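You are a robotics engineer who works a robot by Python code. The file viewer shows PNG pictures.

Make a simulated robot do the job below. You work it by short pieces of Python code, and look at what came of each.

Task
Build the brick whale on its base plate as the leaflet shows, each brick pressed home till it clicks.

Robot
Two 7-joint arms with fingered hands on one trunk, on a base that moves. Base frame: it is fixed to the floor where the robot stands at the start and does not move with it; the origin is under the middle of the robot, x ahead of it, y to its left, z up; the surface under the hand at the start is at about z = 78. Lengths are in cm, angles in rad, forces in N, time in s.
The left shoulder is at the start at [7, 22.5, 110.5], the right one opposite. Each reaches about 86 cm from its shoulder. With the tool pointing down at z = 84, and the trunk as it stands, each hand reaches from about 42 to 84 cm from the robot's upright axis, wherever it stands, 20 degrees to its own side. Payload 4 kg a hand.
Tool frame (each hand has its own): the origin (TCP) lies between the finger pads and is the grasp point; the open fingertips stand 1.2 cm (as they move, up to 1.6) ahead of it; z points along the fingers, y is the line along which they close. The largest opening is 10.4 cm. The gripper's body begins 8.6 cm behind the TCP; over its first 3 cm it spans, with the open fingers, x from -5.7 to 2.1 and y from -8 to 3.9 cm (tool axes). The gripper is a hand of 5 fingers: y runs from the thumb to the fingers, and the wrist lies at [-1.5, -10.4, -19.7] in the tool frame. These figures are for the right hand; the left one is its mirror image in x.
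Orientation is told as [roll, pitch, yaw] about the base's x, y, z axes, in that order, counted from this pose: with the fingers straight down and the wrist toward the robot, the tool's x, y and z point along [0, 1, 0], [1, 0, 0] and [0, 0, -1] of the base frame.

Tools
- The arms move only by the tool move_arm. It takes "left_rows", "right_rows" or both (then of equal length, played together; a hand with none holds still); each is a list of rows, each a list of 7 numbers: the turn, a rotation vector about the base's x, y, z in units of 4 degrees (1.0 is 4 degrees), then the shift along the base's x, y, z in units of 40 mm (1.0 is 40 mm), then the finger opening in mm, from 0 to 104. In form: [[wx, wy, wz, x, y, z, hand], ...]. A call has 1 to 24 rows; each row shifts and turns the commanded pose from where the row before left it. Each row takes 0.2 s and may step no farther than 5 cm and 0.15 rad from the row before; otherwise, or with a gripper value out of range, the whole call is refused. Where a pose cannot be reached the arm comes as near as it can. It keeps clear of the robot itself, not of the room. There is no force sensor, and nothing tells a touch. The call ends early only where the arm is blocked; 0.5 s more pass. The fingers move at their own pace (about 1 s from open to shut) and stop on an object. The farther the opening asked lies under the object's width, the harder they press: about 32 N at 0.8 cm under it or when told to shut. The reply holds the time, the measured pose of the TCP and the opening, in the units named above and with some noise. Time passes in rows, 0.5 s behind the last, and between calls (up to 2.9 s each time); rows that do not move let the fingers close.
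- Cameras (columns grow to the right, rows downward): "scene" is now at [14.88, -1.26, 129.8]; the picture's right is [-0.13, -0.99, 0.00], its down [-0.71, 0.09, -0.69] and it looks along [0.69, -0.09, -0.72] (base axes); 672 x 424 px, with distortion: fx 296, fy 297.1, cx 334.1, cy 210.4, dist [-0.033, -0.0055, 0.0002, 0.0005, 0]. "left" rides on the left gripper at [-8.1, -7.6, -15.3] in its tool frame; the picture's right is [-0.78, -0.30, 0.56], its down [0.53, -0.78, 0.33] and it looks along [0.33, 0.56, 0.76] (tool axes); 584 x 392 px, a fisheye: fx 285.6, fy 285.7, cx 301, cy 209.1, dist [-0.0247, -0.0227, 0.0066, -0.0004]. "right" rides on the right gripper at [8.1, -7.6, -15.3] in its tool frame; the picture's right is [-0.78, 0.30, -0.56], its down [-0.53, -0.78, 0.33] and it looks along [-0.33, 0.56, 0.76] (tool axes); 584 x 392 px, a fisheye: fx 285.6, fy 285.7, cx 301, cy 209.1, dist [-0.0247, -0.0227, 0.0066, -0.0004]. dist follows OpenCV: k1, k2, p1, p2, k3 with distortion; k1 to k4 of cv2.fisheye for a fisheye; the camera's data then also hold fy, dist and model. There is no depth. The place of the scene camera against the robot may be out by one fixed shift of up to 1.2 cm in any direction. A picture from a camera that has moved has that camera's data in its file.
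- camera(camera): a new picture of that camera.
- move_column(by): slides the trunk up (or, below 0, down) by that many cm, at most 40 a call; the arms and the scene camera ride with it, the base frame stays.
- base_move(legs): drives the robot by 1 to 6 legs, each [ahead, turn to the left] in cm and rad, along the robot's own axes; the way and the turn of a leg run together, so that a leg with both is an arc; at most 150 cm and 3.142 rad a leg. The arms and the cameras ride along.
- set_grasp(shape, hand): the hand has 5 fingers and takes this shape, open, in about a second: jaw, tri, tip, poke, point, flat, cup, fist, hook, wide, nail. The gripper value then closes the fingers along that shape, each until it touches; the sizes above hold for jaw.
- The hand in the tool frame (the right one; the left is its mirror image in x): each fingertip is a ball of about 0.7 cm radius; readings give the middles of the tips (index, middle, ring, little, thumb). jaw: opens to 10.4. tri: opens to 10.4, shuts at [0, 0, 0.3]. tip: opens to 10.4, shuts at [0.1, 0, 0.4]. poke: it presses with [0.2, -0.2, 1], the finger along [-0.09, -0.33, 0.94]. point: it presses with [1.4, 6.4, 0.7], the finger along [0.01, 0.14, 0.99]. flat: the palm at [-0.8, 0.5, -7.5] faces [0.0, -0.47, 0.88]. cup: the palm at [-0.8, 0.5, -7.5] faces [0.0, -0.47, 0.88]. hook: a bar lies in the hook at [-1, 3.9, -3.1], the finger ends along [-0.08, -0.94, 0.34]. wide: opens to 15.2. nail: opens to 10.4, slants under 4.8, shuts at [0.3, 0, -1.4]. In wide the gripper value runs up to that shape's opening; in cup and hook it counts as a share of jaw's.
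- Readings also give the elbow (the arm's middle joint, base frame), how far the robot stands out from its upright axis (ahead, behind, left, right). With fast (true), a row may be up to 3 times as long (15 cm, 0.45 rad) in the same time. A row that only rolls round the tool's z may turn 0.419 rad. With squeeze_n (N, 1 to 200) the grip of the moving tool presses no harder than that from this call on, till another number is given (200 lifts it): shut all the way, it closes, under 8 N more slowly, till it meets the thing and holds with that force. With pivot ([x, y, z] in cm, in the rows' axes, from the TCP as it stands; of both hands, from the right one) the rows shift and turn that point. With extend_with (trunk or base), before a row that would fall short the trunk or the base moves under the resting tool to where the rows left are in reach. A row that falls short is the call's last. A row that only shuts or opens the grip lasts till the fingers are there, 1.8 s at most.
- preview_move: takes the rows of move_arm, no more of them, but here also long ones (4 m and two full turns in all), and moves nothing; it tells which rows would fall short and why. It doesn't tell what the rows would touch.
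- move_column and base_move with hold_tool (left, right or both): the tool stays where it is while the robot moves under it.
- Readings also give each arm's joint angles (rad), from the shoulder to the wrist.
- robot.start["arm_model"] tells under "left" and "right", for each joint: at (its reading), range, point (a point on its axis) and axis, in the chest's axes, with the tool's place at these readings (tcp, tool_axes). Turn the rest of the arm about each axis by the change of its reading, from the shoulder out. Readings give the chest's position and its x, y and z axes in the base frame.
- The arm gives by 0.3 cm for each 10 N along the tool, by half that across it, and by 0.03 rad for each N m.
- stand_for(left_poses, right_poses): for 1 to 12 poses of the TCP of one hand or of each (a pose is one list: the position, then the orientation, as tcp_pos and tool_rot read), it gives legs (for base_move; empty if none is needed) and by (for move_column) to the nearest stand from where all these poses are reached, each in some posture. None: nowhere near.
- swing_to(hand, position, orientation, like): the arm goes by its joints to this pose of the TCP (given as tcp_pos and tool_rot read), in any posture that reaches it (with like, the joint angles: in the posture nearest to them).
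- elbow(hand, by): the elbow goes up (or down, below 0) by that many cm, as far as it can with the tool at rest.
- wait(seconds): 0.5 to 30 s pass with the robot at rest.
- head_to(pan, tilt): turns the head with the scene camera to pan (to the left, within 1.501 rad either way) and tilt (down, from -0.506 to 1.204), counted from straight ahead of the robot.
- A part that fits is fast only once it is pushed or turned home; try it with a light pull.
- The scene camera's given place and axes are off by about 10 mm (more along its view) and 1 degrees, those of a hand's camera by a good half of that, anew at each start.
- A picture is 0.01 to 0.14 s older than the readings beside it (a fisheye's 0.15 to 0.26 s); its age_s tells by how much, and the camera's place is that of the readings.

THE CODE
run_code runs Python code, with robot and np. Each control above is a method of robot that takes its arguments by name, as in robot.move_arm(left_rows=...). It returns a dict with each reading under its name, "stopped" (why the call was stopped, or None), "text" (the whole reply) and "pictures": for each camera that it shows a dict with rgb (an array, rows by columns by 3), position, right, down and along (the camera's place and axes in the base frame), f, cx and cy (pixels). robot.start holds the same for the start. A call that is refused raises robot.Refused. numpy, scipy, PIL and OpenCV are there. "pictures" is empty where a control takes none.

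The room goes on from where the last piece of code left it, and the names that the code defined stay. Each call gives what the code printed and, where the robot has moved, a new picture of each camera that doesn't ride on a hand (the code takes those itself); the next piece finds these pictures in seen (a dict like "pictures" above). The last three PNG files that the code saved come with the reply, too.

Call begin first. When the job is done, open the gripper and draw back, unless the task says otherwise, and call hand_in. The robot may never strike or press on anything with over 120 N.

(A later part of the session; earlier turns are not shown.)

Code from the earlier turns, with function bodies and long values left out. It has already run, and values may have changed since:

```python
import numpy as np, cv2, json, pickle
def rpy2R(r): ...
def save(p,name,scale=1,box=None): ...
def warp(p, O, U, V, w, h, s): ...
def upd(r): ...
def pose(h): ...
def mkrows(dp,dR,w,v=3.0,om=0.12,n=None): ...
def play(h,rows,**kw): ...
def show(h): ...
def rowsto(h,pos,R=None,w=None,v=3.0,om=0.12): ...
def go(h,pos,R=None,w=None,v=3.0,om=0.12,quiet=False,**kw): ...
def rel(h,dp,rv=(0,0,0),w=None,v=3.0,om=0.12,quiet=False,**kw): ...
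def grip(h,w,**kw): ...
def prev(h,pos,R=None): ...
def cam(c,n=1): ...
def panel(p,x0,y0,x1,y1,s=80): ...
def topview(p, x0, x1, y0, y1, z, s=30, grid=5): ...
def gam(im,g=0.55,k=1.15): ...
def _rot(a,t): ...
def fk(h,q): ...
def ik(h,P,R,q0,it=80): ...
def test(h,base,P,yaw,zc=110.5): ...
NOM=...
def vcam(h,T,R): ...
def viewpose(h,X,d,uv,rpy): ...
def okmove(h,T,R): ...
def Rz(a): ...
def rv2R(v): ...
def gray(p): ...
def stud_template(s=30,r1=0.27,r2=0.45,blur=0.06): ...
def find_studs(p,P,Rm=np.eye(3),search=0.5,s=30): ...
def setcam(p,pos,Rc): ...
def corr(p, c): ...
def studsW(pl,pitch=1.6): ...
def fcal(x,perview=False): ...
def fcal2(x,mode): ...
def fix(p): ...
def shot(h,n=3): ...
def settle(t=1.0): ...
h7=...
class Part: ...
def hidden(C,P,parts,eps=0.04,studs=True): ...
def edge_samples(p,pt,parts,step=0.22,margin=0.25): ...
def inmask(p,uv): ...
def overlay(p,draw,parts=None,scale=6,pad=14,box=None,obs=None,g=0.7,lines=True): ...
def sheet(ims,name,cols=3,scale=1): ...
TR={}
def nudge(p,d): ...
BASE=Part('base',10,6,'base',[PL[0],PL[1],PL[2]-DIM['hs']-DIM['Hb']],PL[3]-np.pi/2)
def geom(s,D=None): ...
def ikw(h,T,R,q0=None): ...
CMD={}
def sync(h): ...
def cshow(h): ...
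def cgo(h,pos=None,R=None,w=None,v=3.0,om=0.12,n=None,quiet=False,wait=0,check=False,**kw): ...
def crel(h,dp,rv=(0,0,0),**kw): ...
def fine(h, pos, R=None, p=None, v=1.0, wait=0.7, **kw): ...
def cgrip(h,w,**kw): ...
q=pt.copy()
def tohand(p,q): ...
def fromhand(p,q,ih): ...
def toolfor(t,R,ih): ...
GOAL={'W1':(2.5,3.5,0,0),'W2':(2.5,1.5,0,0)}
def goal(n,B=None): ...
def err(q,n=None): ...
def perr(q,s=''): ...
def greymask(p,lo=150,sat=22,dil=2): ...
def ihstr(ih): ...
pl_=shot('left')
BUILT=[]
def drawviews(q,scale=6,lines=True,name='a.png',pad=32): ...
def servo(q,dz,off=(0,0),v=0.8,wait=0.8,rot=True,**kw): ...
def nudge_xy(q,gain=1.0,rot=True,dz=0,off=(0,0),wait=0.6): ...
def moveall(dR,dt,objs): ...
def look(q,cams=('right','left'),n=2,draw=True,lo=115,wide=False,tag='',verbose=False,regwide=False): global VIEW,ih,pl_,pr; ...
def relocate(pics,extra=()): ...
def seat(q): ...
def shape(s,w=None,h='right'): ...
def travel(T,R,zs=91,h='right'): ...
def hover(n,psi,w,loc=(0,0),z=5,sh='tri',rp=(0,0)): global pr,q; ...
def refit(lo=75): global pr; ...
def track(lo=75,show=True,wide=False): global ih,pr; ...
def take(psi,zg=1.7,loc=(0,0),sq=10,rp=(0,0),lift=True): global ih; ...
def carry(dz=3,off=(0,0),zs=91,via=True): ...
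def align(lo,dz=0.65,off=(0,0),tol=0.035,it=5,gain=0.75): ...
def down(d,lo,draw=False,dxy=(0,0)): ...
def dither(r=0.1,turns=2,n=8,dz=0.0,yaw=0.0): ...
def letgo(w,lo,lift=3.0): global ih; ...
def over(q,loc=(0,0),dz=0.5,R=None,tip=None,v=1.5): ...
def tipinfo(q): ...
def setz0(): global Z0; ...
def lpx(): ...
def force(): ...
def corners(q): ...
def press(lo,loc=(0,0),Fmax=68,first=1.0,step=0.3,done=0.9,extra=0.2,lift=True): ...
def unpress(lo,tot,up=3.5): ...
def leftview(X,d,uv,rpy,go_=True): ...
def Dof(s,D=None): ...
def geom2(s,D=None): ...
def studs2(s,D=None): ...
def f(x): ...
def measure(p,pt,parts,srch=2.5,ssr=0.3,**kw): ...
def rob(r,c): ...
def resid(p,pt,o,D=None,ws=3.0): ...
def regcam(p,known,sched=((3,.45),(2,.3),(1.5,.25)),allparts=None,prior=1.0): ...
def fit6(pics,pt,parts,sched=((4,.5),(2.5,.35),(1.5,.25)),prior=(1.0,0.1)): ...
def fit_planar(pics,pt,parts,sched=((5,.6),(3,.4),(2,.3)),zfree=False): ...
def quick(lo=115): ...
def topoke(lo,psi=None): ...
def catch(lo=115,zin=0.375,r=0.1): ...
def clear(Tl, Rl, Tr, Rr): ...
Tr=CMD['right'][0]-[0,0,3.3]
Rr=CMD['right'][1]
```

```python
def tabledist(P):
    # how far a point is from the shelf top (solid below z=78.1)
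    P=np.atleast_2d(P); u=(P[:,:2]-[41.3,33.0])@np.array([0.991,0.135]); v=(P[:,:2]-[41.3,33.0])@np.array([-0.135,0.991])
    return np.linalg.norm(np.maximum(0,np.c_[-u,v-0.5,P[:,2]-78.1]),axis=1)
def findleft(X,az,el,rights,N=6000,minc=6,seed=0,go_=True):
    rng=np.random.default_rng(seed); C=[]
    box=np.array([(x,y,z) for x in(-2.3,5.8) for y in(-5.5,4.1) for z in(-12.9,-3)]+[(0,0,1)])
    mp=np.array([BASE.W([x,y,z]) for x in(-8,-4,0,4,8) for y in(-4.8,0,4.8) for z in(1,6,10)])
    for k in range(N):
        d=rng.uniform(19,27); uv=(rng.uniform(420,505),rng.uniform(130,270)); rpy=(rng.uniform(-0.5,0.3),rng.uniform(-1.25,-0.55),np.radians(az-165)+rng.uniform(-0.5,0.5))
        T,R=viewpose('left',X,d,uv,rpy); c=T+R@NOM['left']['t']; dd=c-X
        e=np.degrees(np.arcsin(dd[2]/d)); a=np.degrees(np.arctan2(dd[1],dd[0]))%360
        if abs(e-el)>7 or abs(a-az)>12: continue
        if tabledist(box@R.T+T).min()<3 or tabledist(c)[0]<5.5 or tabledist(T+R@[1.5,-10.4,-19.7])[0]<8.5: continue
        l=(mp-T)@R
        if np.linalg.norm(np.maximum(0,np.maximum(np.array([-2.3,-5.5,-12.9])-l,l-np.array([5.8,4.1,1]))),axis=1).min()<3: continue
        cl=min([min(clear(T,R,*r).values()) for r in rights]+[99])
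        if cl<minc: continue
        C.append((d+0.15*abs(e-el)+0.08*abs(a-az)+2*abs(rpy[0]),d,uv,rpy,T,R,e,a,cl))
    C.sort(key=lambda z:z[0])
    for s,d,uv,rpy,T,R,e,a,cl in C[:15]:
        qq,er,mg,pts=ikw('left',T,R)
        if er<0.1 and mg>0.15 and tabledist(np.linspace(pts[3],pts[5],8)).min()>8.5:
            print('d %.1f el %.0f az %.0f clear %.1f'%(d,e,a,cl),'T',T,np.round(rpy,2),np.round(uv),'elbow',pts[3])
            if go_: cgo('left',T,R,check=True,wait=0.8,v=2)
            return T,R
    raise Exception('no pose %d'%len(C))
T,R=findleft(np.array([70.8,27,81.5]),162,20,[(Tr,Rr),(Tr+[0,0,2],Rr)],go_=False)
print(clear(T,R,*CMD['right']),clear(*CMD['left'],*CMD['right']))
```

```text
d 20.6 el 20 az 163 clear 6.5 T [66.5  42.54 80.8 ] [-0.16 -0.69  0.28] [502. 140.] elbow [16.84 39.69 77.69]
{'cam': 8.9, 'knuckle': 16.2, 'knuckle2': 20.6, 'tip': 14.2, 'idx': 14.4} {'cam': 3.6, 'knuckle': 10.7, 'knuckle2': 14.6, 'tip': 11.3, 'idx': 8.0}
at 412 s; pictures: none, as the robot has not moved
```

```python
cgo('left',[66.5,42.6,86],CMD['left'][1],v=2,quiet=True); cgo('left',T,R,check=True,wait=0.8,v=1.5)
look(q,n=1,draw=False)
servo(q,2.6,(0.25,0)); look(q,draw=False,n=1)
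servo(q,0.9,(0.25,0),v=0.5); look(q,draw=False)
print(align(115,off=(0.02,0))); drawviews(q)
```

```text
left at [66.39 42.54 80.66] [-0.169, -0.694, 0.281] | off cmd [-0.11  0.   -0.14] [-0.004, -0.006, -0.004] w 0.0 q [0.0, 0.2, -0.1, 2.0, -0.0, -0.6, 0.4]
 right  0.11; left  0.14; base 70.99 26.43 -0.002 fit (0.177, [(84, 8), (89, 0)]) in hand [0.006, -0.205, 1.69] [-0.013, -0.001, -3.132] w 5.81 dz -0.16
  ==> B1 off goal (i,j,z) mm [1.87, 0.95, 29.32] rot [0.0, 0.011, -0.007]
 right  0.11; left  0.14; base 70.98 26.45 -0.002 fit (0.139, [(84, 8), (85, 0)]) in hand [0.009, -0.195, 1.706] [-0.017, 0.001, -3.131] w 5.81 dz -0.03
  ==> B1 off goal (i,j,z) mm [2.22, 0.12, 27.21] rot [0.006, 0.008, 0.003]
 right  0.12; left  0.14; base 70.97 26.45 -0.003 fit (0.168, [(48, 8), (47, 0)]) in hand [-0.004, -0.17, 1.69] [0.001, 0.012, -3.123] w 5.85 dz -0.07
  ==> B1 off goal (i,j,z) mm [1.87, -0.3, 8.69] rot [0.006, -0.022, 0.01]
 right  0.12; left  0.13; base 70.93 26.47 -0.002 fit (0.2, [(46, 8), (43, 0)]) in hand [-0.006, -0.161, 1.694] [0.002, 0.013, -3.121] w 5.85 dz -0.11
  ==> B1 off goal (i,j,z) mm [0.95, -0.32, 6.63] rot [0.005, -0.006, 0.004]
 right  0.11; left  0.14; base 71.01 26.48 -0.005 fit (0.174, [(46, 8), (39, 0)]) in hand [-0.027, -0.171, 1.706] [0.021, 0.003, 3.141] w 5.86 dz -0.13
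  ==> B1 off goal (i,j,z) mm [0.24, 0.24, 6.31] rot [-0.007, -0.024, -0.014]
 right  0.11; left  0.14; base 71.01 26.48 -0.005 fit (0.152, [(47, 8), (39, 0)]) in hand [-0.043, -0.169, 1.706] [0.022, 0.002, -3.139] w 5.86 dz -0.16
  ==> B1 off goal (i,j,z) mm [0.02, -0.26, 5.97] rot [-0.001, -0.007, -0.003]
True
at 422 s; pictures: scene, a.png
```

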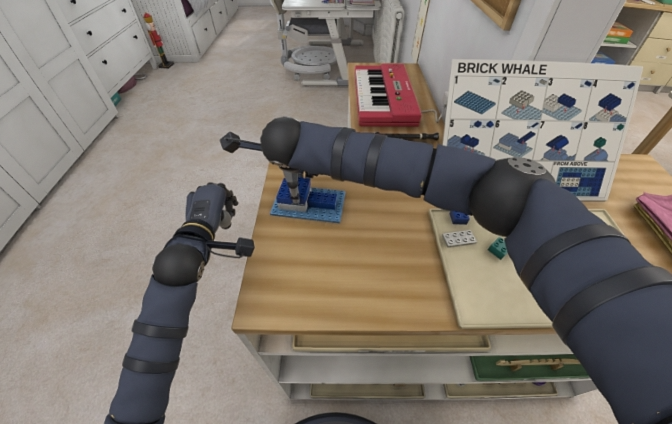

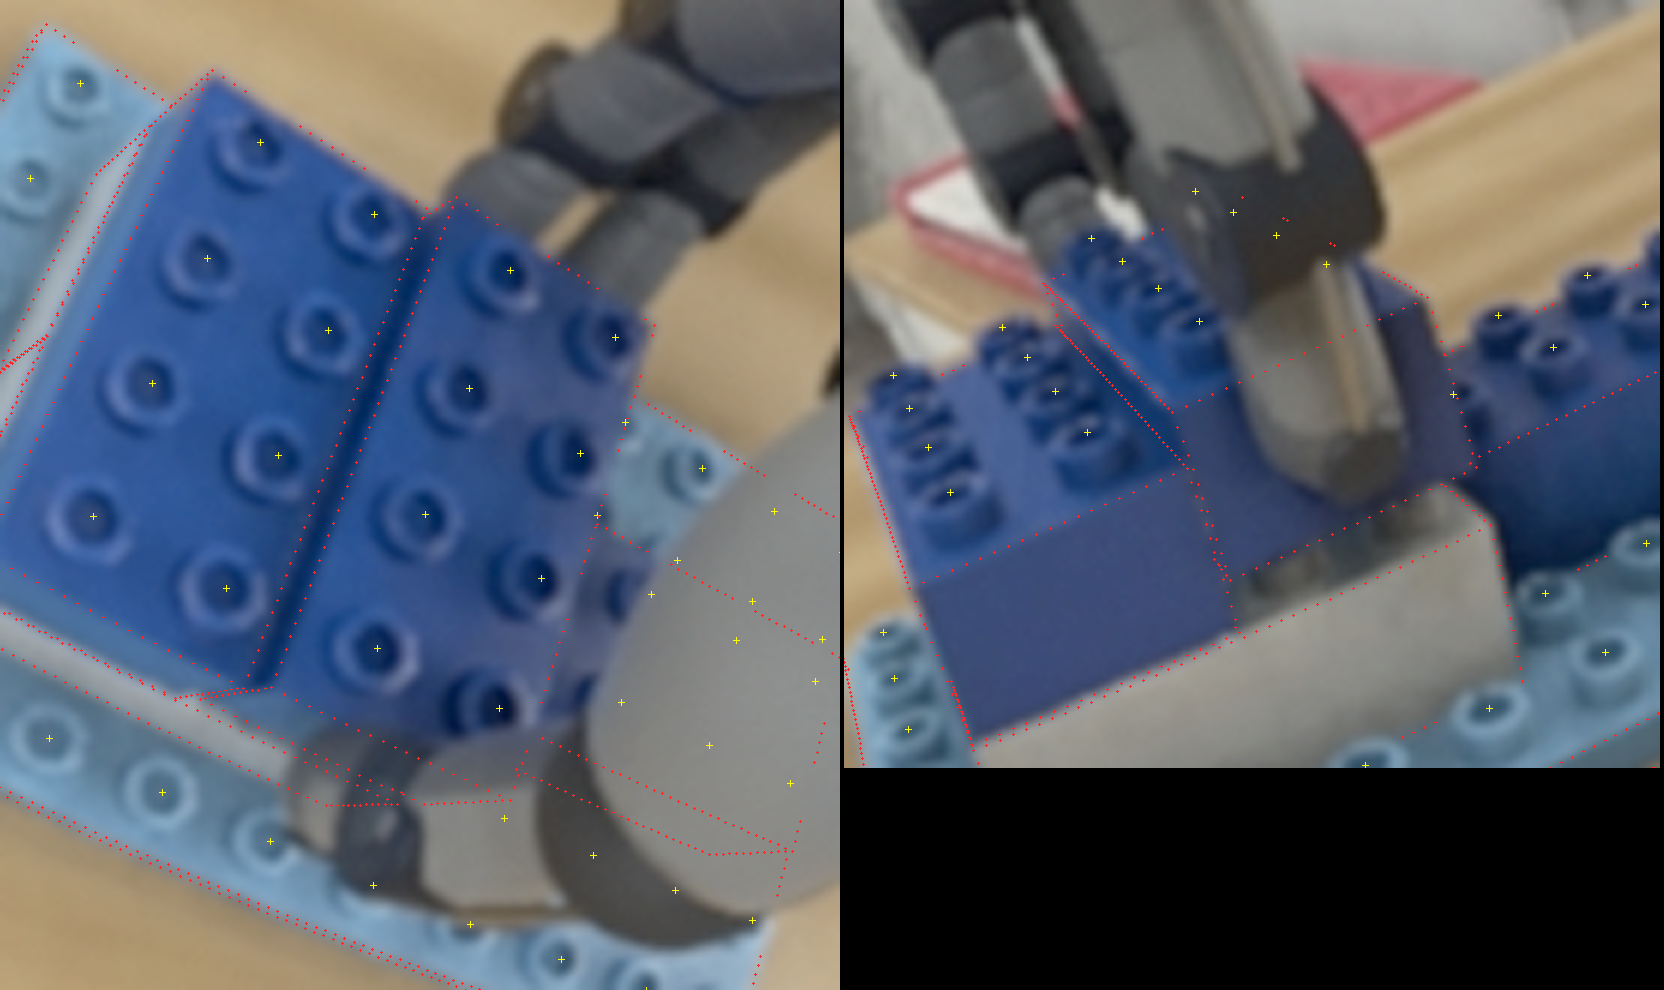

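```python
catch()
```

```text
right  0.12; left  0.13; base 70.96 26.50 -0.003 fit (0.183, [(46, 8), (45, 0)]) in hand [-0.118, -0.157, 1.685] [0.024, 0.002, -3.122] w 5.86 dz -0.06
  ==> B1 off goal (i,j,z) mm [1.41, 0.1, 3.99] rot [0.0, -0.01, 0.014]
 right  0.12; left  0.14; base 70.96 26.43 0.009 fit (0.175, [(43, 8), (20, 0)]) in hand [-0.101, -0.124, 1.744] [0.021, 0.016, -3.12] w 5.83 dz -0.11
  ==> B1 off goal (i,j,z) mm [0.82, 0.53, 2.87] rot [0.012, -0.007, 0.001]
force 1.8494450275530503
at 428 s; pictures: scene, a.png
```

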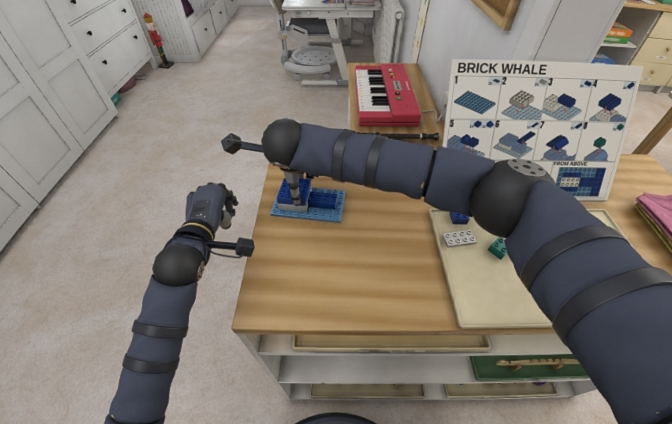

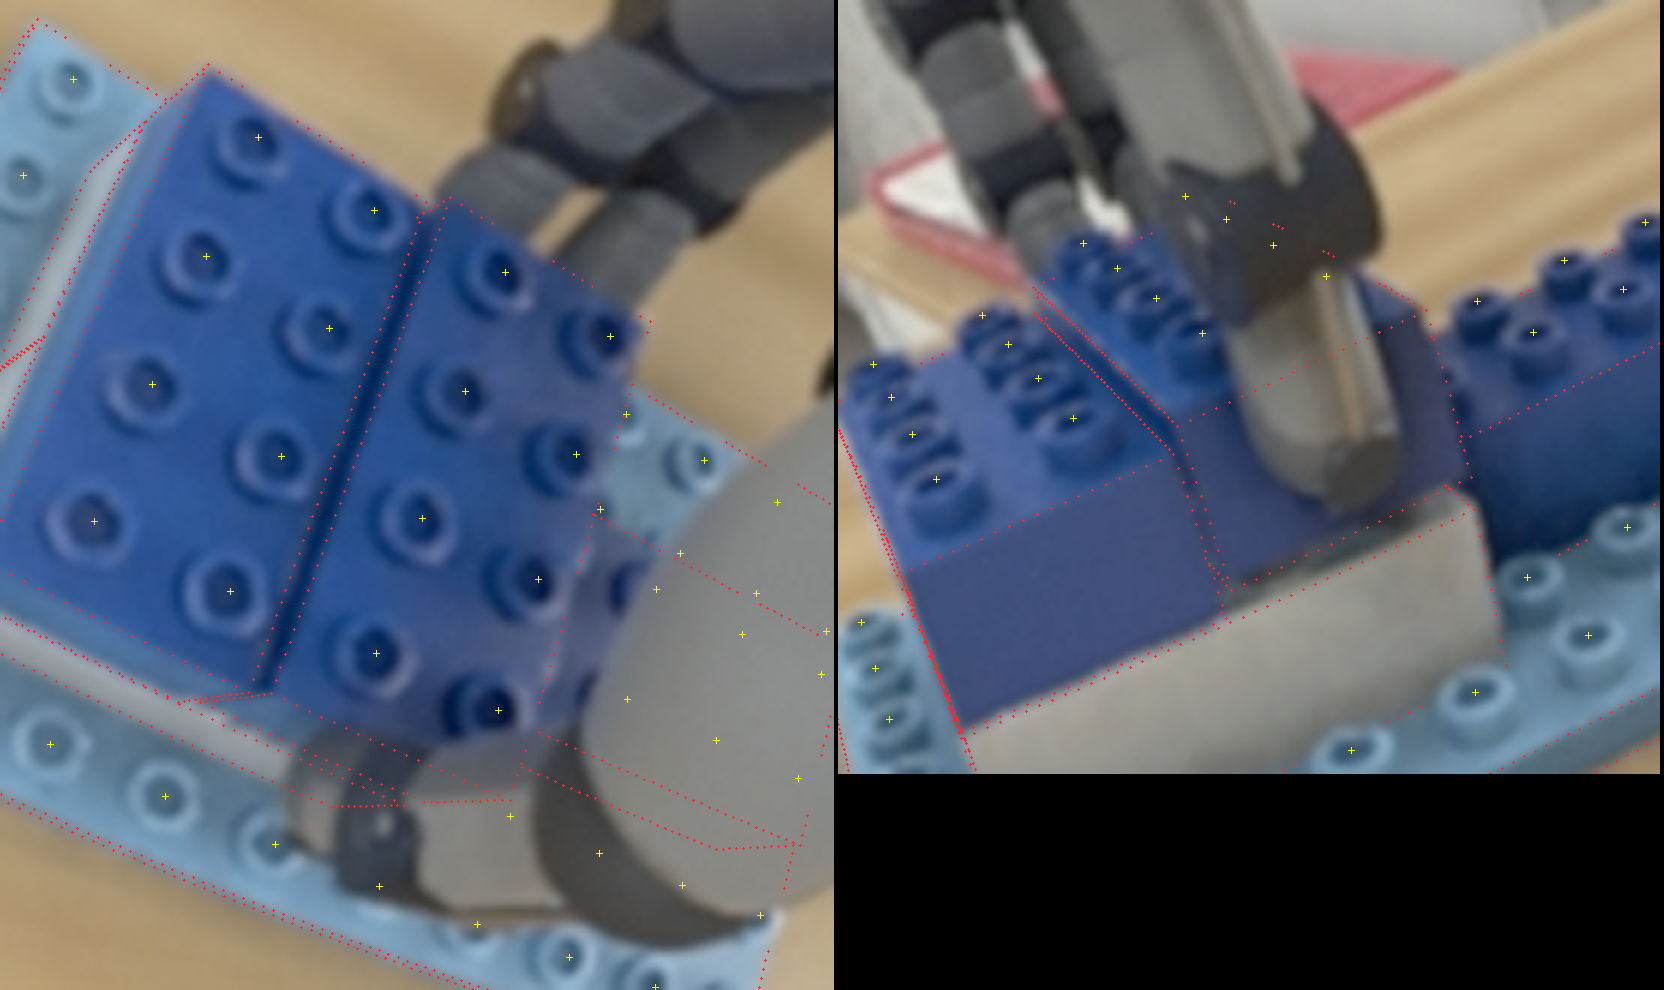

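```python
def quick(lo=115,draw=False):
    relocate([shot('right',1),shot('left',1)],[q]); look(q,lo=lo,draw=draw,n=2,regwide=True)
down(0.15,115)
crel('right',[-0.6,0.1,0],(0,0,0.03),v=0.12,wait=0.5,quiet=True); quick()
down(0.3,115,True)
```

```text
right  0.11; left  0.14; base 71.00 26.43 0.009 fit (0.175, [(28, 8), (12, 0)]) in hand [-0.151, -0.108, 1.762] [0.035, 0.014, -3.122] w 5.83 dz 0.02
  ==> B1 off goal (i,j,z) mm [1.23, 0.63, 2.44] rot [0.012, -0.021, -0.001]
 relocated [0.029, 70.355, 26.378]
 right  0.11; left  0.13; base 70.46 26.41 0.035 fit (0.167, [(25, 8), (26, 0)]) in hand [-0.061, -0.143, 1.665] [0.017, 0.009, -3.126] w 5.83 dz -0.00
  ==> B1 off goal (i,j,z) mm [0.37, 0.23, 3.24] rot [0.007, -0.003, -0.004]
 right  0.11; left  0.12; base 70.44 26.46 0.036 fit (0.193, [(18, 8), (12, 0)]) in hand [-0.115, -0.116, 1.643] [0.033, 0.009, -3.122] w 5.83 dz 0.25
  ==> B1 off goal (i,j,z) mm [0.49, 0.29, 3.0] rot [0.01, -0.019, -0.002]
at 432 s; pictures: scene, a.png
```

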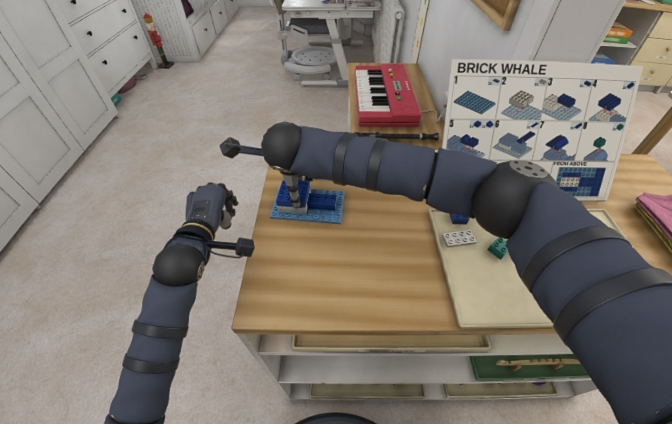

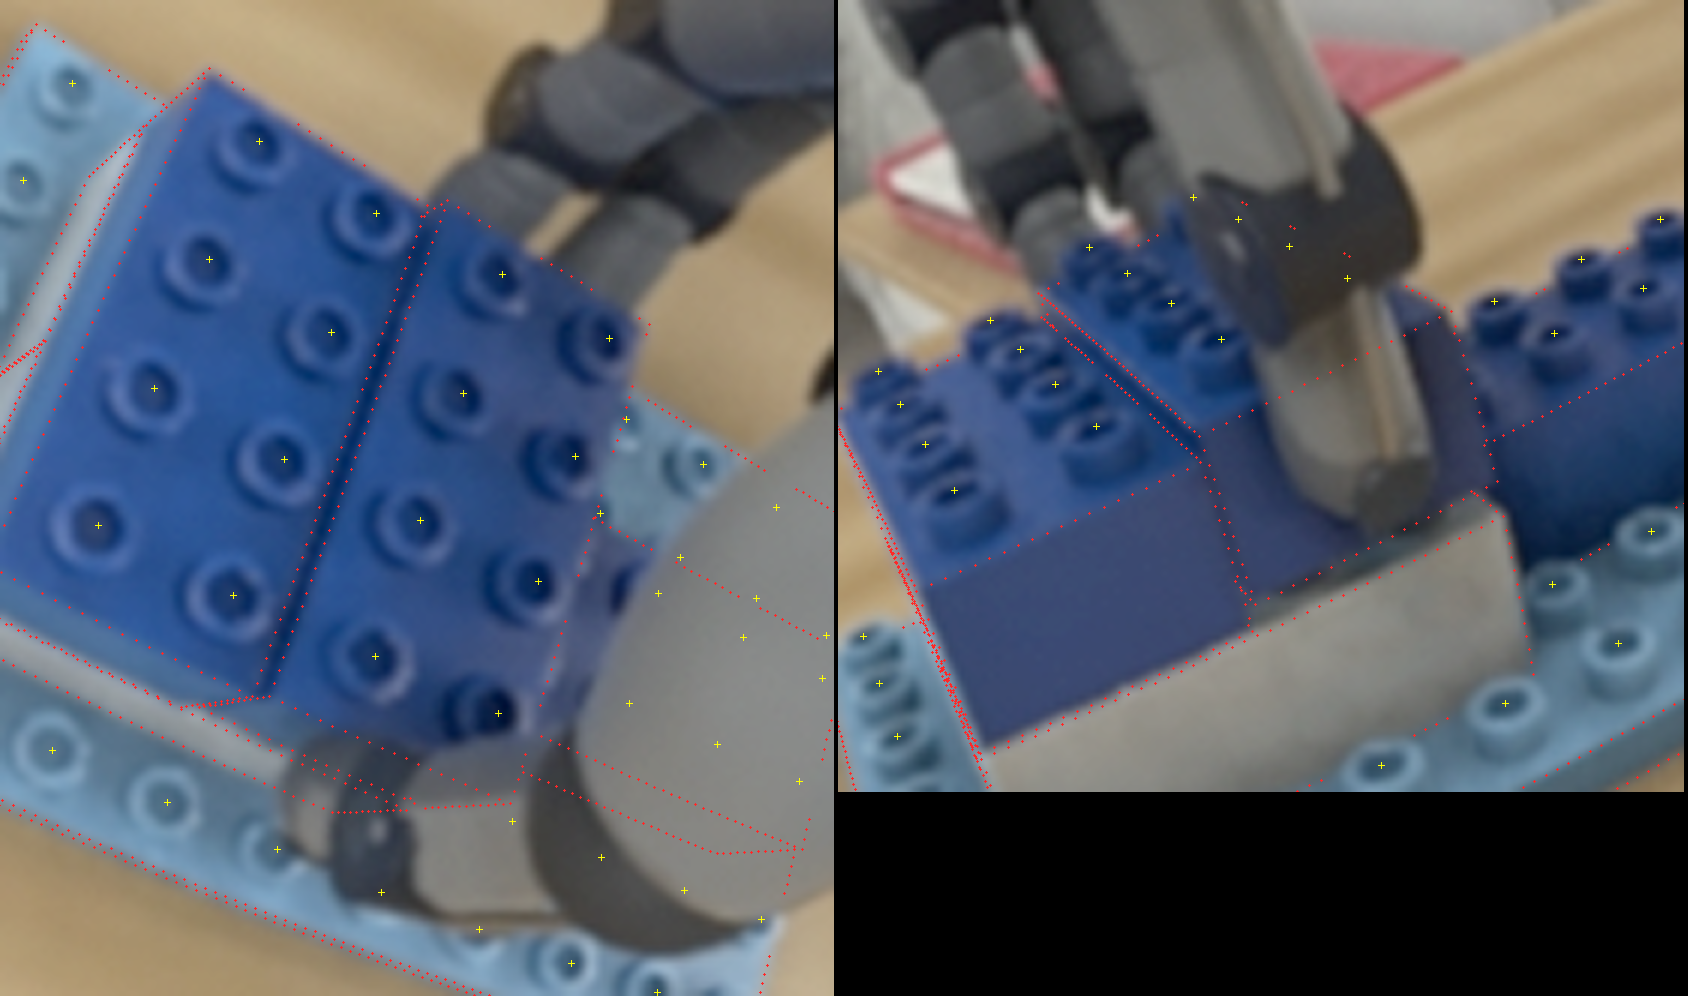

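```python
src=h7[h7.index('def measure('):h7.index('def resid(')].replace('def measure(','def _measure0(').replace('axis=1)>0.4','axis=1)>0.27')
exec(src)
letgo(88,115); topoke(115)
press(115,lift=False,first=1.2,extra=0,done=0.6)
```

```text
[[0.91, 5.07, 0.42], [-0.88, 5.12, 0.34], [-0.04, -5.15, 0.38]]
width 0.0 [[0.26, 0.0, 0.29], [-0.93, -0.41, -4.69], [-2.53, -0.66, -5.54], [-3.7, -0.85, -6.22], [0.6, -0.29, -4.17]]
 relocated [0.026, 70.193, 26.457]
 right  0.10; left  0.18; base 70.33 26.50 0.031 fit (0.133, [(41, 7), (44, 6)]) dz -0.13
  ==> B1 off goal (i,j,z) mm [0.07, -0.05, 3.13] rot [0.003, -0.0, 0.002]
 right  0.09; left  0.15; base 70.37 26.50 0.032 fit (0.15, [(34, 6), (41, 6)]) dz -0.04
  ==> B1 off goal (i,j,z) mm [0.07, 0.05, 3.14] rot [0.006, -0.001, 0.0]
 right  0.10; left  0.16; base 70.33 26.52 0.031 fit (0.157, [(29, 6), (38, 5)]) dz -0.06
  ==> B1 off goal (i,j,z) mm [0.04, 0.14, 3.18] rot [0.009, -0.006, 0.005]
   tip in part [ 0.03 -0.    0.93] tip [0.38, 0.07, 0.26] force ~0 N
 right  0.10; left  0.15; base 70.26 26.55 0.033 fit (0.149, [(30, 6), (40, 6)]) dz 0.71
  ==> B1 off goal (i,j,z) mm [0.27, 0.11, 2.77] rot [0.007, -0.019, 0.0]
   tip in part [ 0.09 -0.01  0.58] tip [0.34, -0.16, 0.22] force ~26 N
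 right  0.10; left  0.14; base 70.25 26.55 0.032 fit (0.128, [(25, 6), (25, 6)]) dz 0.86
  ==> B1 off goal (i,j,z) mm [0.3, 0.36, 0.41] rot [0.004, -0.036, 0.005]
   tip in part [0.   0.11 0.62] tip [0.21, 0.06, 0.26] force ~31 N
 right  0.10; left  0.15; base 70.25 26.55 0.032 fit (0.136, [(27, 6), (28, 6)]) dz 1.07
  ==> B1 off goal (i,j,z) mm [0.3, 0.16, 0.19] rot [0.005, -0.033, 0.002]
   tip in part [0.06 0.17 0.57] tip [0.16, -0.06, 0.25] force ~38 N
at 446 s; pictures: scene, a.png, b.png
```

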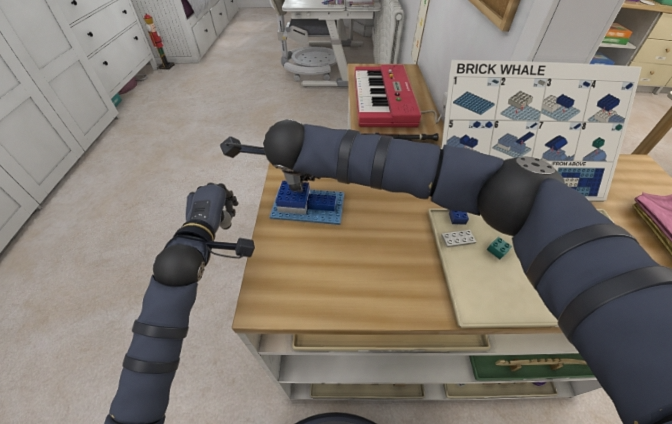

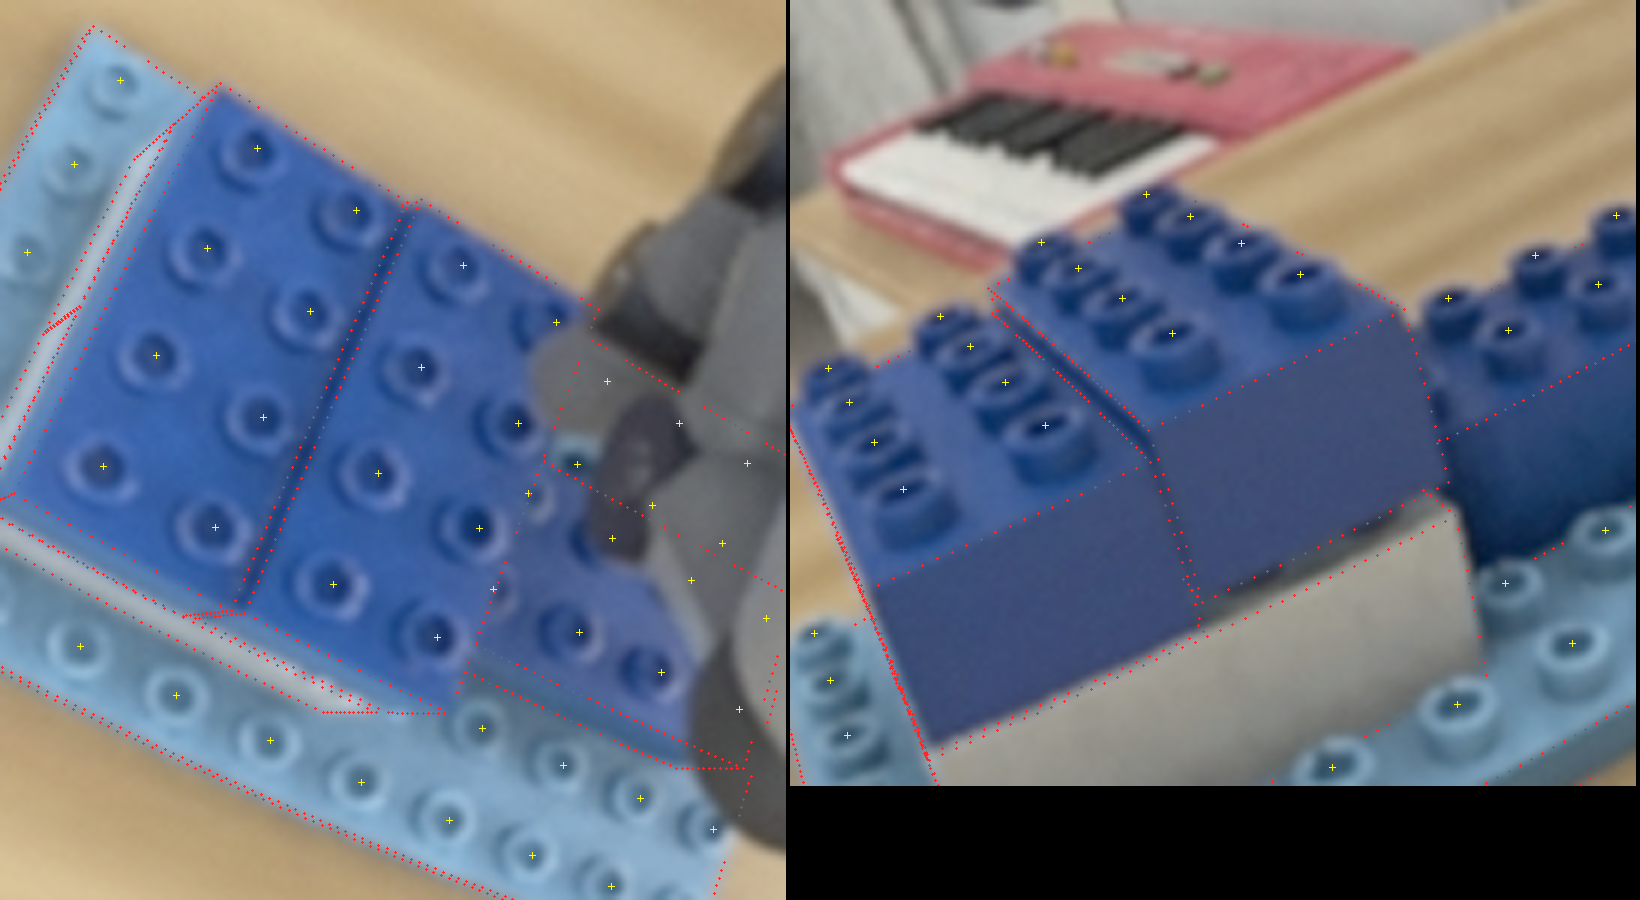

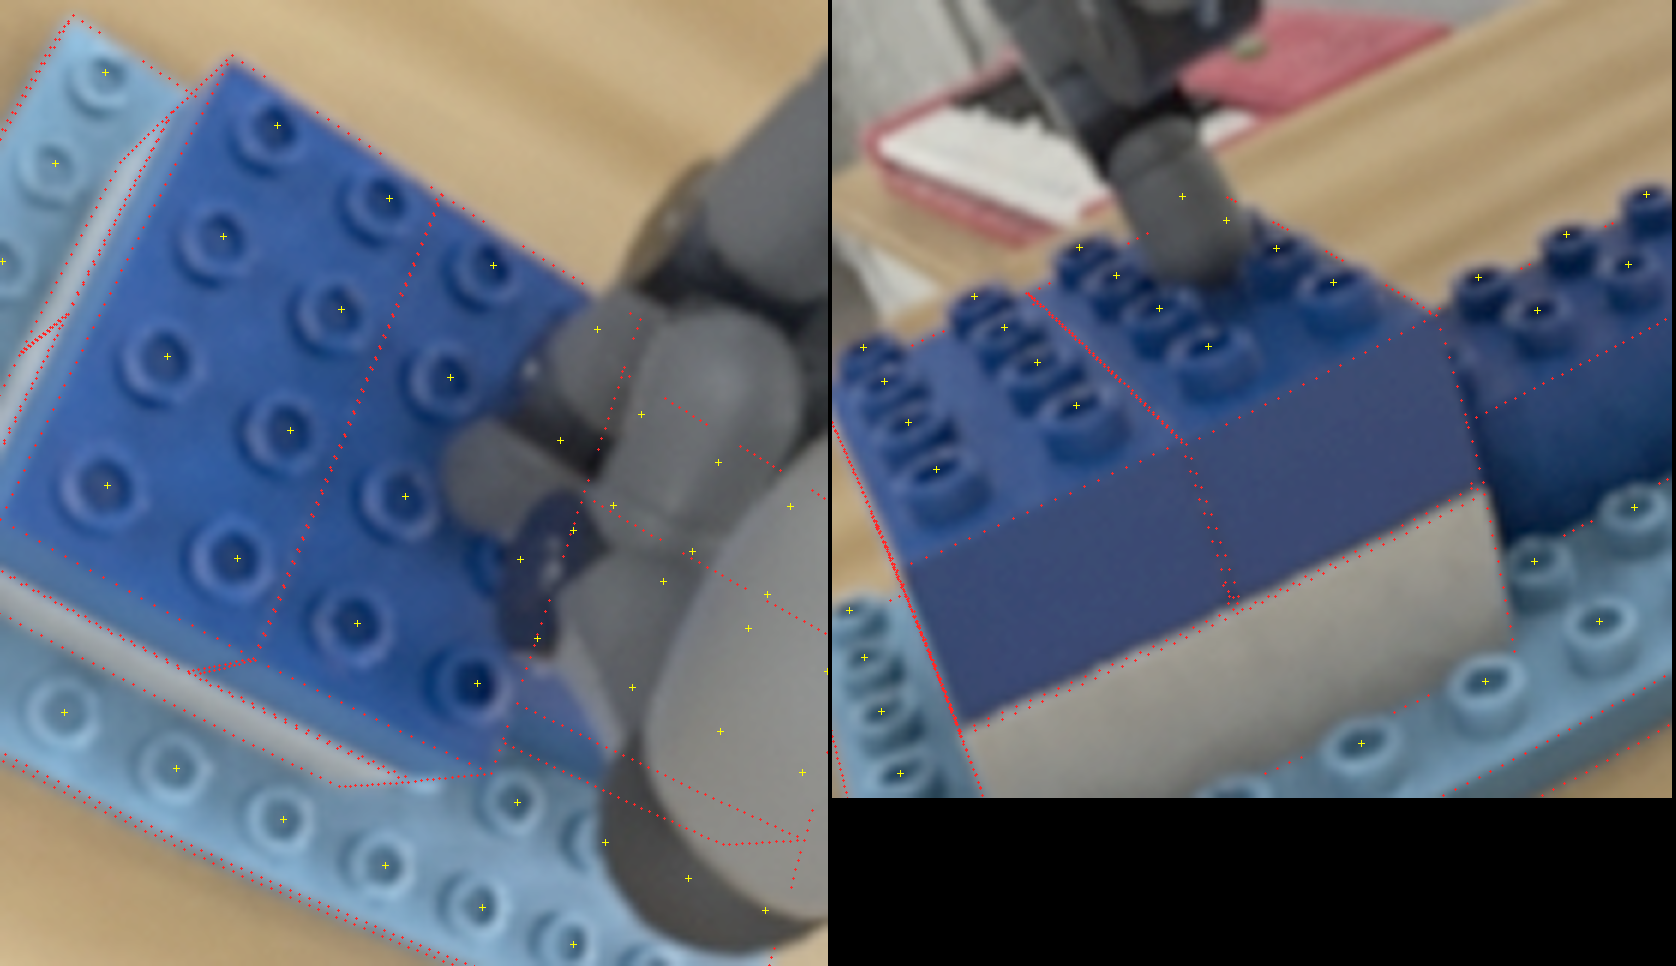

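```python
for k in range(2):
    crel('right',[0,0,-0.3],v=0.15,wait=0.5,quiet=True); look(q,draw=False); tipinfo(q)
unpress(115,2.4)
```

```text
right  0.10; left  0.14; base 70.28 26.53 0.031 fit (0.1, [(27, 6), (24, 6)]) dz 1.41
  ==> B1 off goal (i,j,z) mm [0.2, 0.22, -0.12] rot [0.007, -0.011, 0.004]
   tip in part [0.04 0.08 0.64] tip [0.22, 0.04, 0.25] force ~49 N
 right  0.10; left  0.14; base 70.30 26.54 0.031 fit (0.121, [(27, 6), (26, 6)]) dz 1.69
  ==> B1 off goal (i,j,z) mm [0.25, 0.3, -0.16] rot [0.007, -0.012, 0.004]
   tip in part [0.15 0.09 0.6 ] tip [0.21, -0.1, 0.27] force ~58 N
 relocated [0.031, 71.302, 26.336]
 right  0.10; left  0.16; base 71.38 26.34 0.029 fit (0.219, [(48, 8), (31, 6)]) dz -0.18
  ==> B1 off goal (i,j,z) mm [0.18, 0.12, -0.19] rot [0.002, -0.002, -0.0]
stud heights mm [-0.15 -0.13 -0.18 -0.16 -0.21 -0.19 -0.24 -0.22]
at 453 s; pictures: scene, a.png
```

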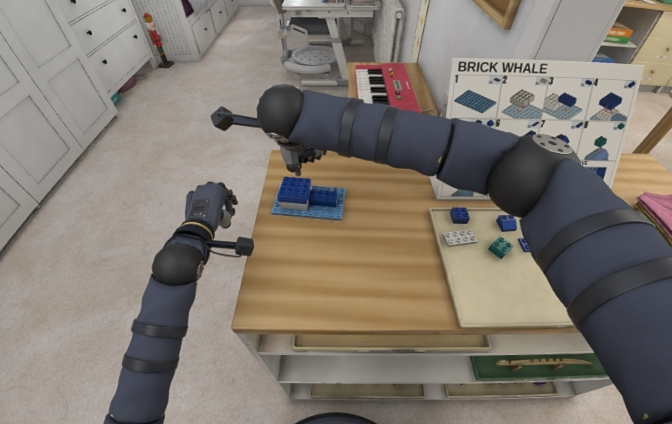

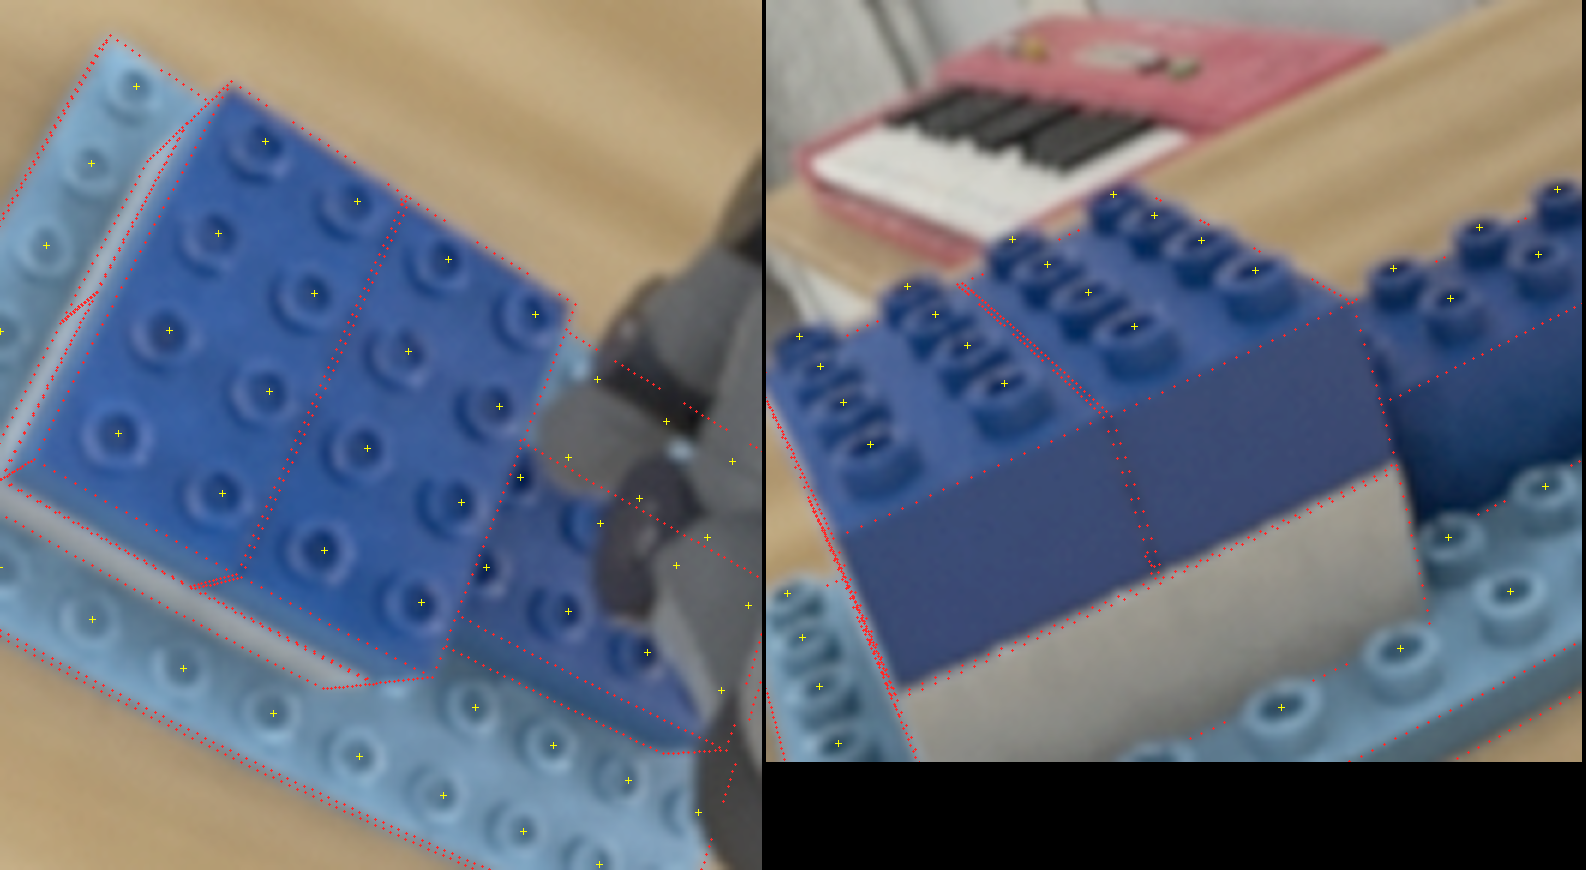

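```python
seat(q); BUILT.append(q)
def unpress(lo,tot,up=3.5,back=0.0):
    crel('right',[-back,0,tot+0.6],v=0.5,quiet=True); crel('right',[0,0,up],v=1.5,wait=0.6,quiet=True)
    relocate([shot('right',1),shot('left',1)],[q]); look(q,lo=lo,regwide=True); print('stud heights mm',corners(q))
GOAL.update({'S2':(1.5,2.5,3.84,-np.pi/2),'S1':(3.5,2.5,3.84,np.pi/2)})
crel('right',[-4,-10,5],quiet=True)
shape('tip',52)
for n,psi in[('s22',-1.36),('S1',-1.10),('S2',1.41),('b22',0.12),('b22',1.69),('G',0.82),('P6',0.15),('P6',1.72),('P4',0.29)]:
  for z in(80,91):
    qq,e,mg,pts=ikw('right',np.r_[TR[n].t[:2],z],rpy2R([0,0,psi])); print(n,psi,z,qq,round(e,2),round(mg,2),pts[3])
```

```text
width 5.03 [[-0.03, 3.3, 0.44], [-0.93, -0.41, -4.69], [-2.53, -0.66, -5.54], [-3.61, -0.91, -6.09], [-0.02, -3.31, 0.19]]
s22 -1.36 80 [ 1.4   0.87 -1.65  1.62  0.96 -1.79  2.27] 0.0 0.22 [ 46.62 -30.53 106.26]
s22 -1.36 91 [ 1.79  0.87 -1.86  1.68  1.2  -1.85  2.24] 0.0 0.16 [ 46.31 -30.85 114.68]
S1 -1.1 80 [ 1.17  1.21 -1.37  1.57  0.78 -1.44  1.69] 0.0 0.57 [ 37.51 -38.31 105.48]
S1 -1.1 91 [ 1.46  1.26 -1.42  1.62  0.89 -1.63  1.57] 0.0 0.38 [ 37.21 -38.87 109.27]
S2 1.41 80 [ 1.03  1.24 -1.12  0.84  2.13 -1.53 -1.77] 0.0 0.48 [ 36.19 -38.9  104.7 ]
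S2 1.41 91 [ 1.33  1.31 -1.19  0.92  2.08 -1.7  -1.61] 0.0 0.31 [ 35.55 -39.71 108.52]
b22 0.12 80 [ 1.15  1.03 -1.37  1.87  0.78 -1.09  1.01] 0.0 0.64 [ 41.83 -34.68 103.03]
b22 0.12 91 [ 1.4   1.06 -1.34  1.93  1.01 -1.26  0.93] 0.0 0.59 [ 42.38 -35.13 107.67]
b22 1.69 80 [ 1.14  0.85 -1.18  1.24  1.9  -1.33 -1.29] 0.0 0.68 [ 45.39 -30.44 101.29]
b22 1.69 91 [ 1.34  0.88 -1.17  1.3   1.96 -1.47 -1.15] 0.0 0.53 [ 46.08 -31.12 105.92]
G 0.82 80 [ 1.09  1.38 -1.36  1.91  1.53 -0.71 -0.21] 0.0 0.6 [ 32.76 -40.8  106.9 ]
G 0.82 91 [ 1.28  1.42 -1.24  1.96  1.65 -0.99 -0.17] 0.0 0.55 [ 32.08 -41.21 109.  ]
P6 0.15 80 [ 1.05  1.49 -1.36  1.91  1.05 -0.73  0.64] 0.0 0.61 [ 29.83 -41.89 108.32]
P6 0.15 91 [ 1.27  1.53 -1.25  1.96  1.28 -1.01  0.5 ] 0.0 0.55 [ 28.65 -42.26 110.01]
P6 1.72 80 [ 1.07  1.16 -1.17  1.21  2.06 -1.46 -1.63] 0.0 0.55 [ 38.38 -37.45 103.88]
P6 1.72 91 [ 1.32  1.21 -1.2   1.27  2.09 -1.63 -1.48] 0.0 0.37 [ 38.33 -38.11 107.68]
P4 0.29 80 [ 1.1   1.15 -1.37  2.06  0.79 -1.02  0.94] 0.0 0.45 [ 38.78 -37.16 103.76]
P4 0.29 91 [ 1.36  1.18 -1.31  2.12  1.07 -1.21  0.85] 0.0 0.39 [ 39.18 -37.57 107.81]
at 456 s; pictures: scene
```

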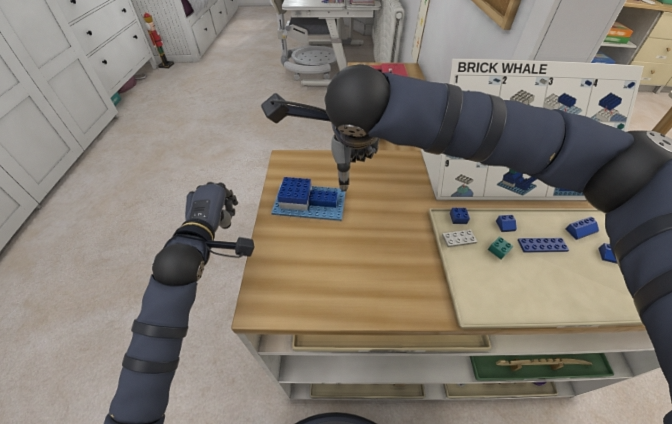

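```python
hover('s22',TR['s22'].yaw(),50,loc=(0,0.4),sh='tip')
```

```text
width 4.95 [[0.02, 3.21, 0.4], [-0.93, -0.41, -4.69], [-2.53, -0.66, -5.54], [-3.61, -0.91, -6.09], [-0.02, -3.31, 0.19]]
right at [ 70.93 -17.56  83.45] [0.009, 0.002, -1.356] | off cmd [ 0.22 -0.04 -0.08] [0.004, -0.008, 0.004] w 5.0 q [1.6, 0.9, -1.8, 1.6, 1.0, -1.8, 2.3]
(0.146, 96) s22 t=[70.392 -17.546 78.534] rpy=[0.000 0.000 -1.354] moved [0.08 0.06 0.  ]
at 462 s; pictures: scene, a.png
```

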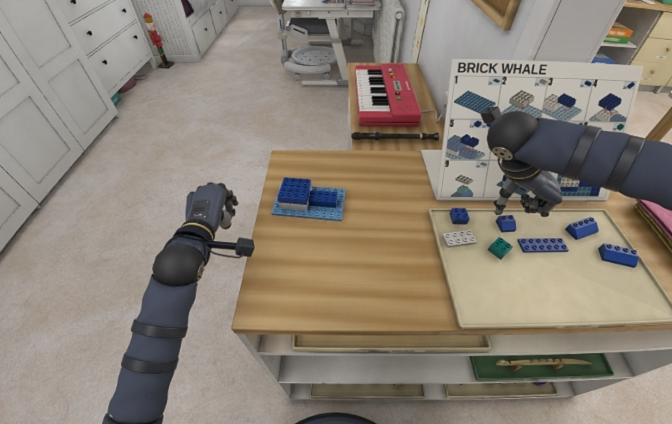

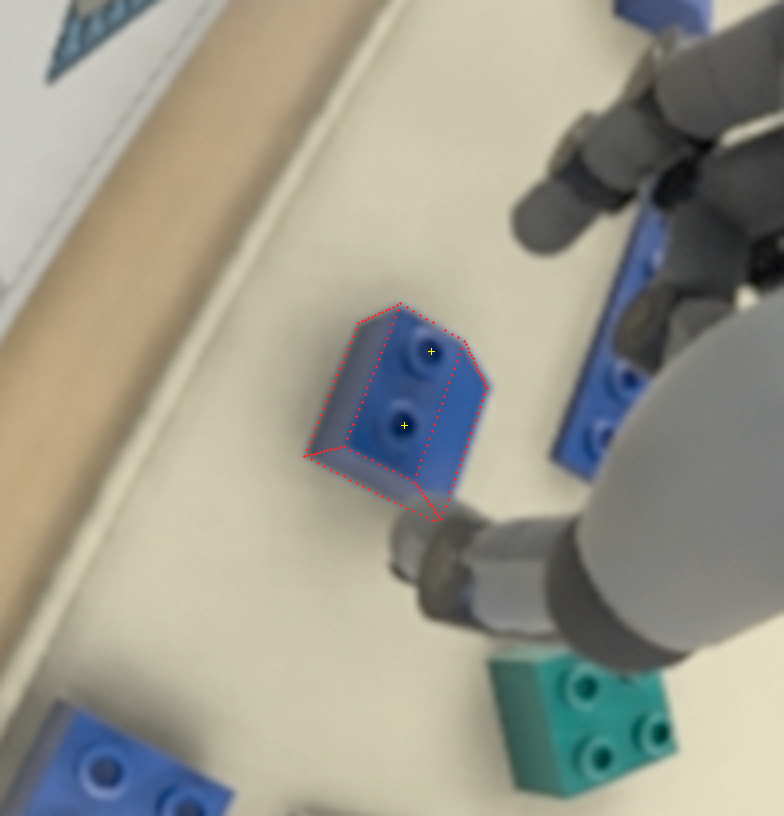

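```python
take(q.yaw(),zg=1.5,loc=(0,0.35),sq=8)
```

```text
(0.157, 88) s22 t=[70.359 -17.542 78.534] rpy=[0.000 0.000 -1.357] moved [-0.03  0.    0.  ]
right at [ 70.74 -17.43  80.14] [0.0, -0.002, -1.354] | off cmd [ 0.16  0.13 -0.05] [0.004, -0.008, 0.002] w 5.0 q [1.5, 0.8, -1.8, 1.6, 1.0, -1.7, 2.3]
width 2.86 [[-0.06, 1.88, 0.44], [-0.93, -0.35, -5.19], [-2.59, -0.76, -5.97], [-3.54, -0.79, -6.61], [0.06, -2.37, 0.24]]
(0.056, [(40, 2)]) in hand [-0.539, -0.039, 1.68] [-0.038, -0.008, 0.01] w 2.87 [[-0.06, 1.88, 0.44], [-0.79, -0.32, -5.81], [0.01, -2.23, 0.24]] s22 t=[70.184 -17.544 78.430] rpy=[-0.040 -0.011 -1.342]
(0.105, [(65, 2)]) in hand [-0.404, -0.116, 1.614] [0.005, -0.005, 0.009] w 2.87 [[-0.06, 1.88, 0.44], [-0.79, -0.32, -5.81], [0.01, -2.23, 0.24]] s22 t=[70.230 -17.550 83.880] rpy=[0.004 -0.007 -1.345]
at 471 s; pictures: scene, a.png
```

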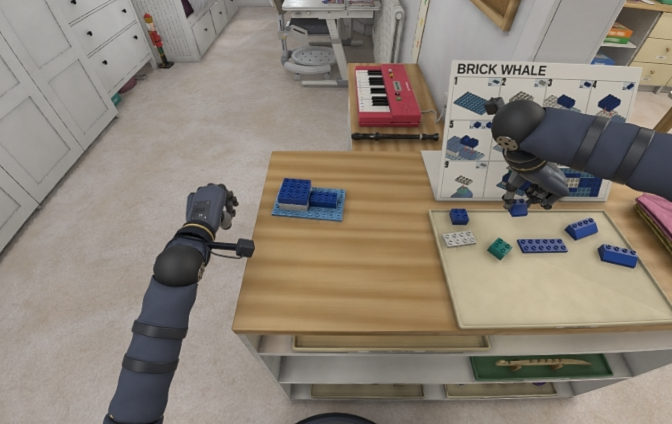

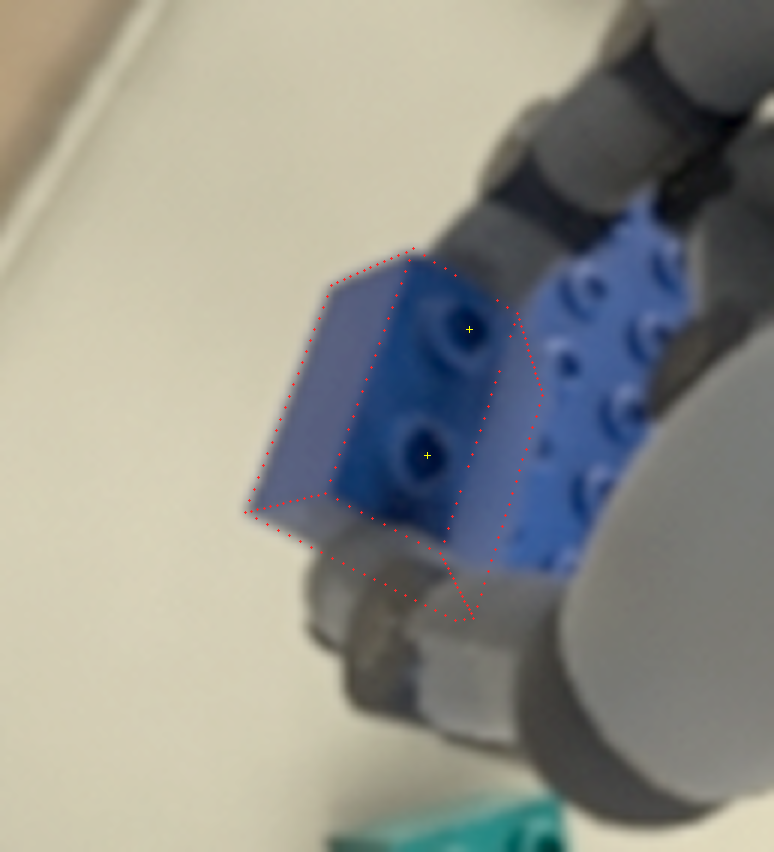

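```python
def rightposes(names):
    out=[]
    for n in names:
        t,R=goal(n); Rr=rpy2R([0,0,BASE.yaw()+np.pi/2])
        for dz in(1.2,4): out.append((t+[0,0,dz],Rr))
    return out
RP=rightposes(['s22','b22'])
for az,el in[(180,22),(190,22),(180,15)]:
    try: T,R=findleft(BASE.W([2.5,0,3.2]),az,el,RP,N=8000,minc=5.5,go_=False)
    except Exception as e: print(az,el,e)
```

```text
d 23.6 el 20 az 182 clear 6.5 T [60.39 37.35 84.01] [ 0.07 -0.78  0.39] [498. 137.] elbow [13.87 38.39 77.79]
d 22.3 el 26 az 201 clear 6.9 T [58.03 32.65 82.51] [-0.   -0.59  0.76] [480. 131.] elbow [18.35 32.16 77.81]
d 23.6 el 20 az 182 clear 6.5 T [60.39 37.35 84.01] [ 0.07 -0.78  0.39] [498. 137.] elbow [13.87 38.39 77.79]
at 471 s; pictures: none, as the robot has not moved
```

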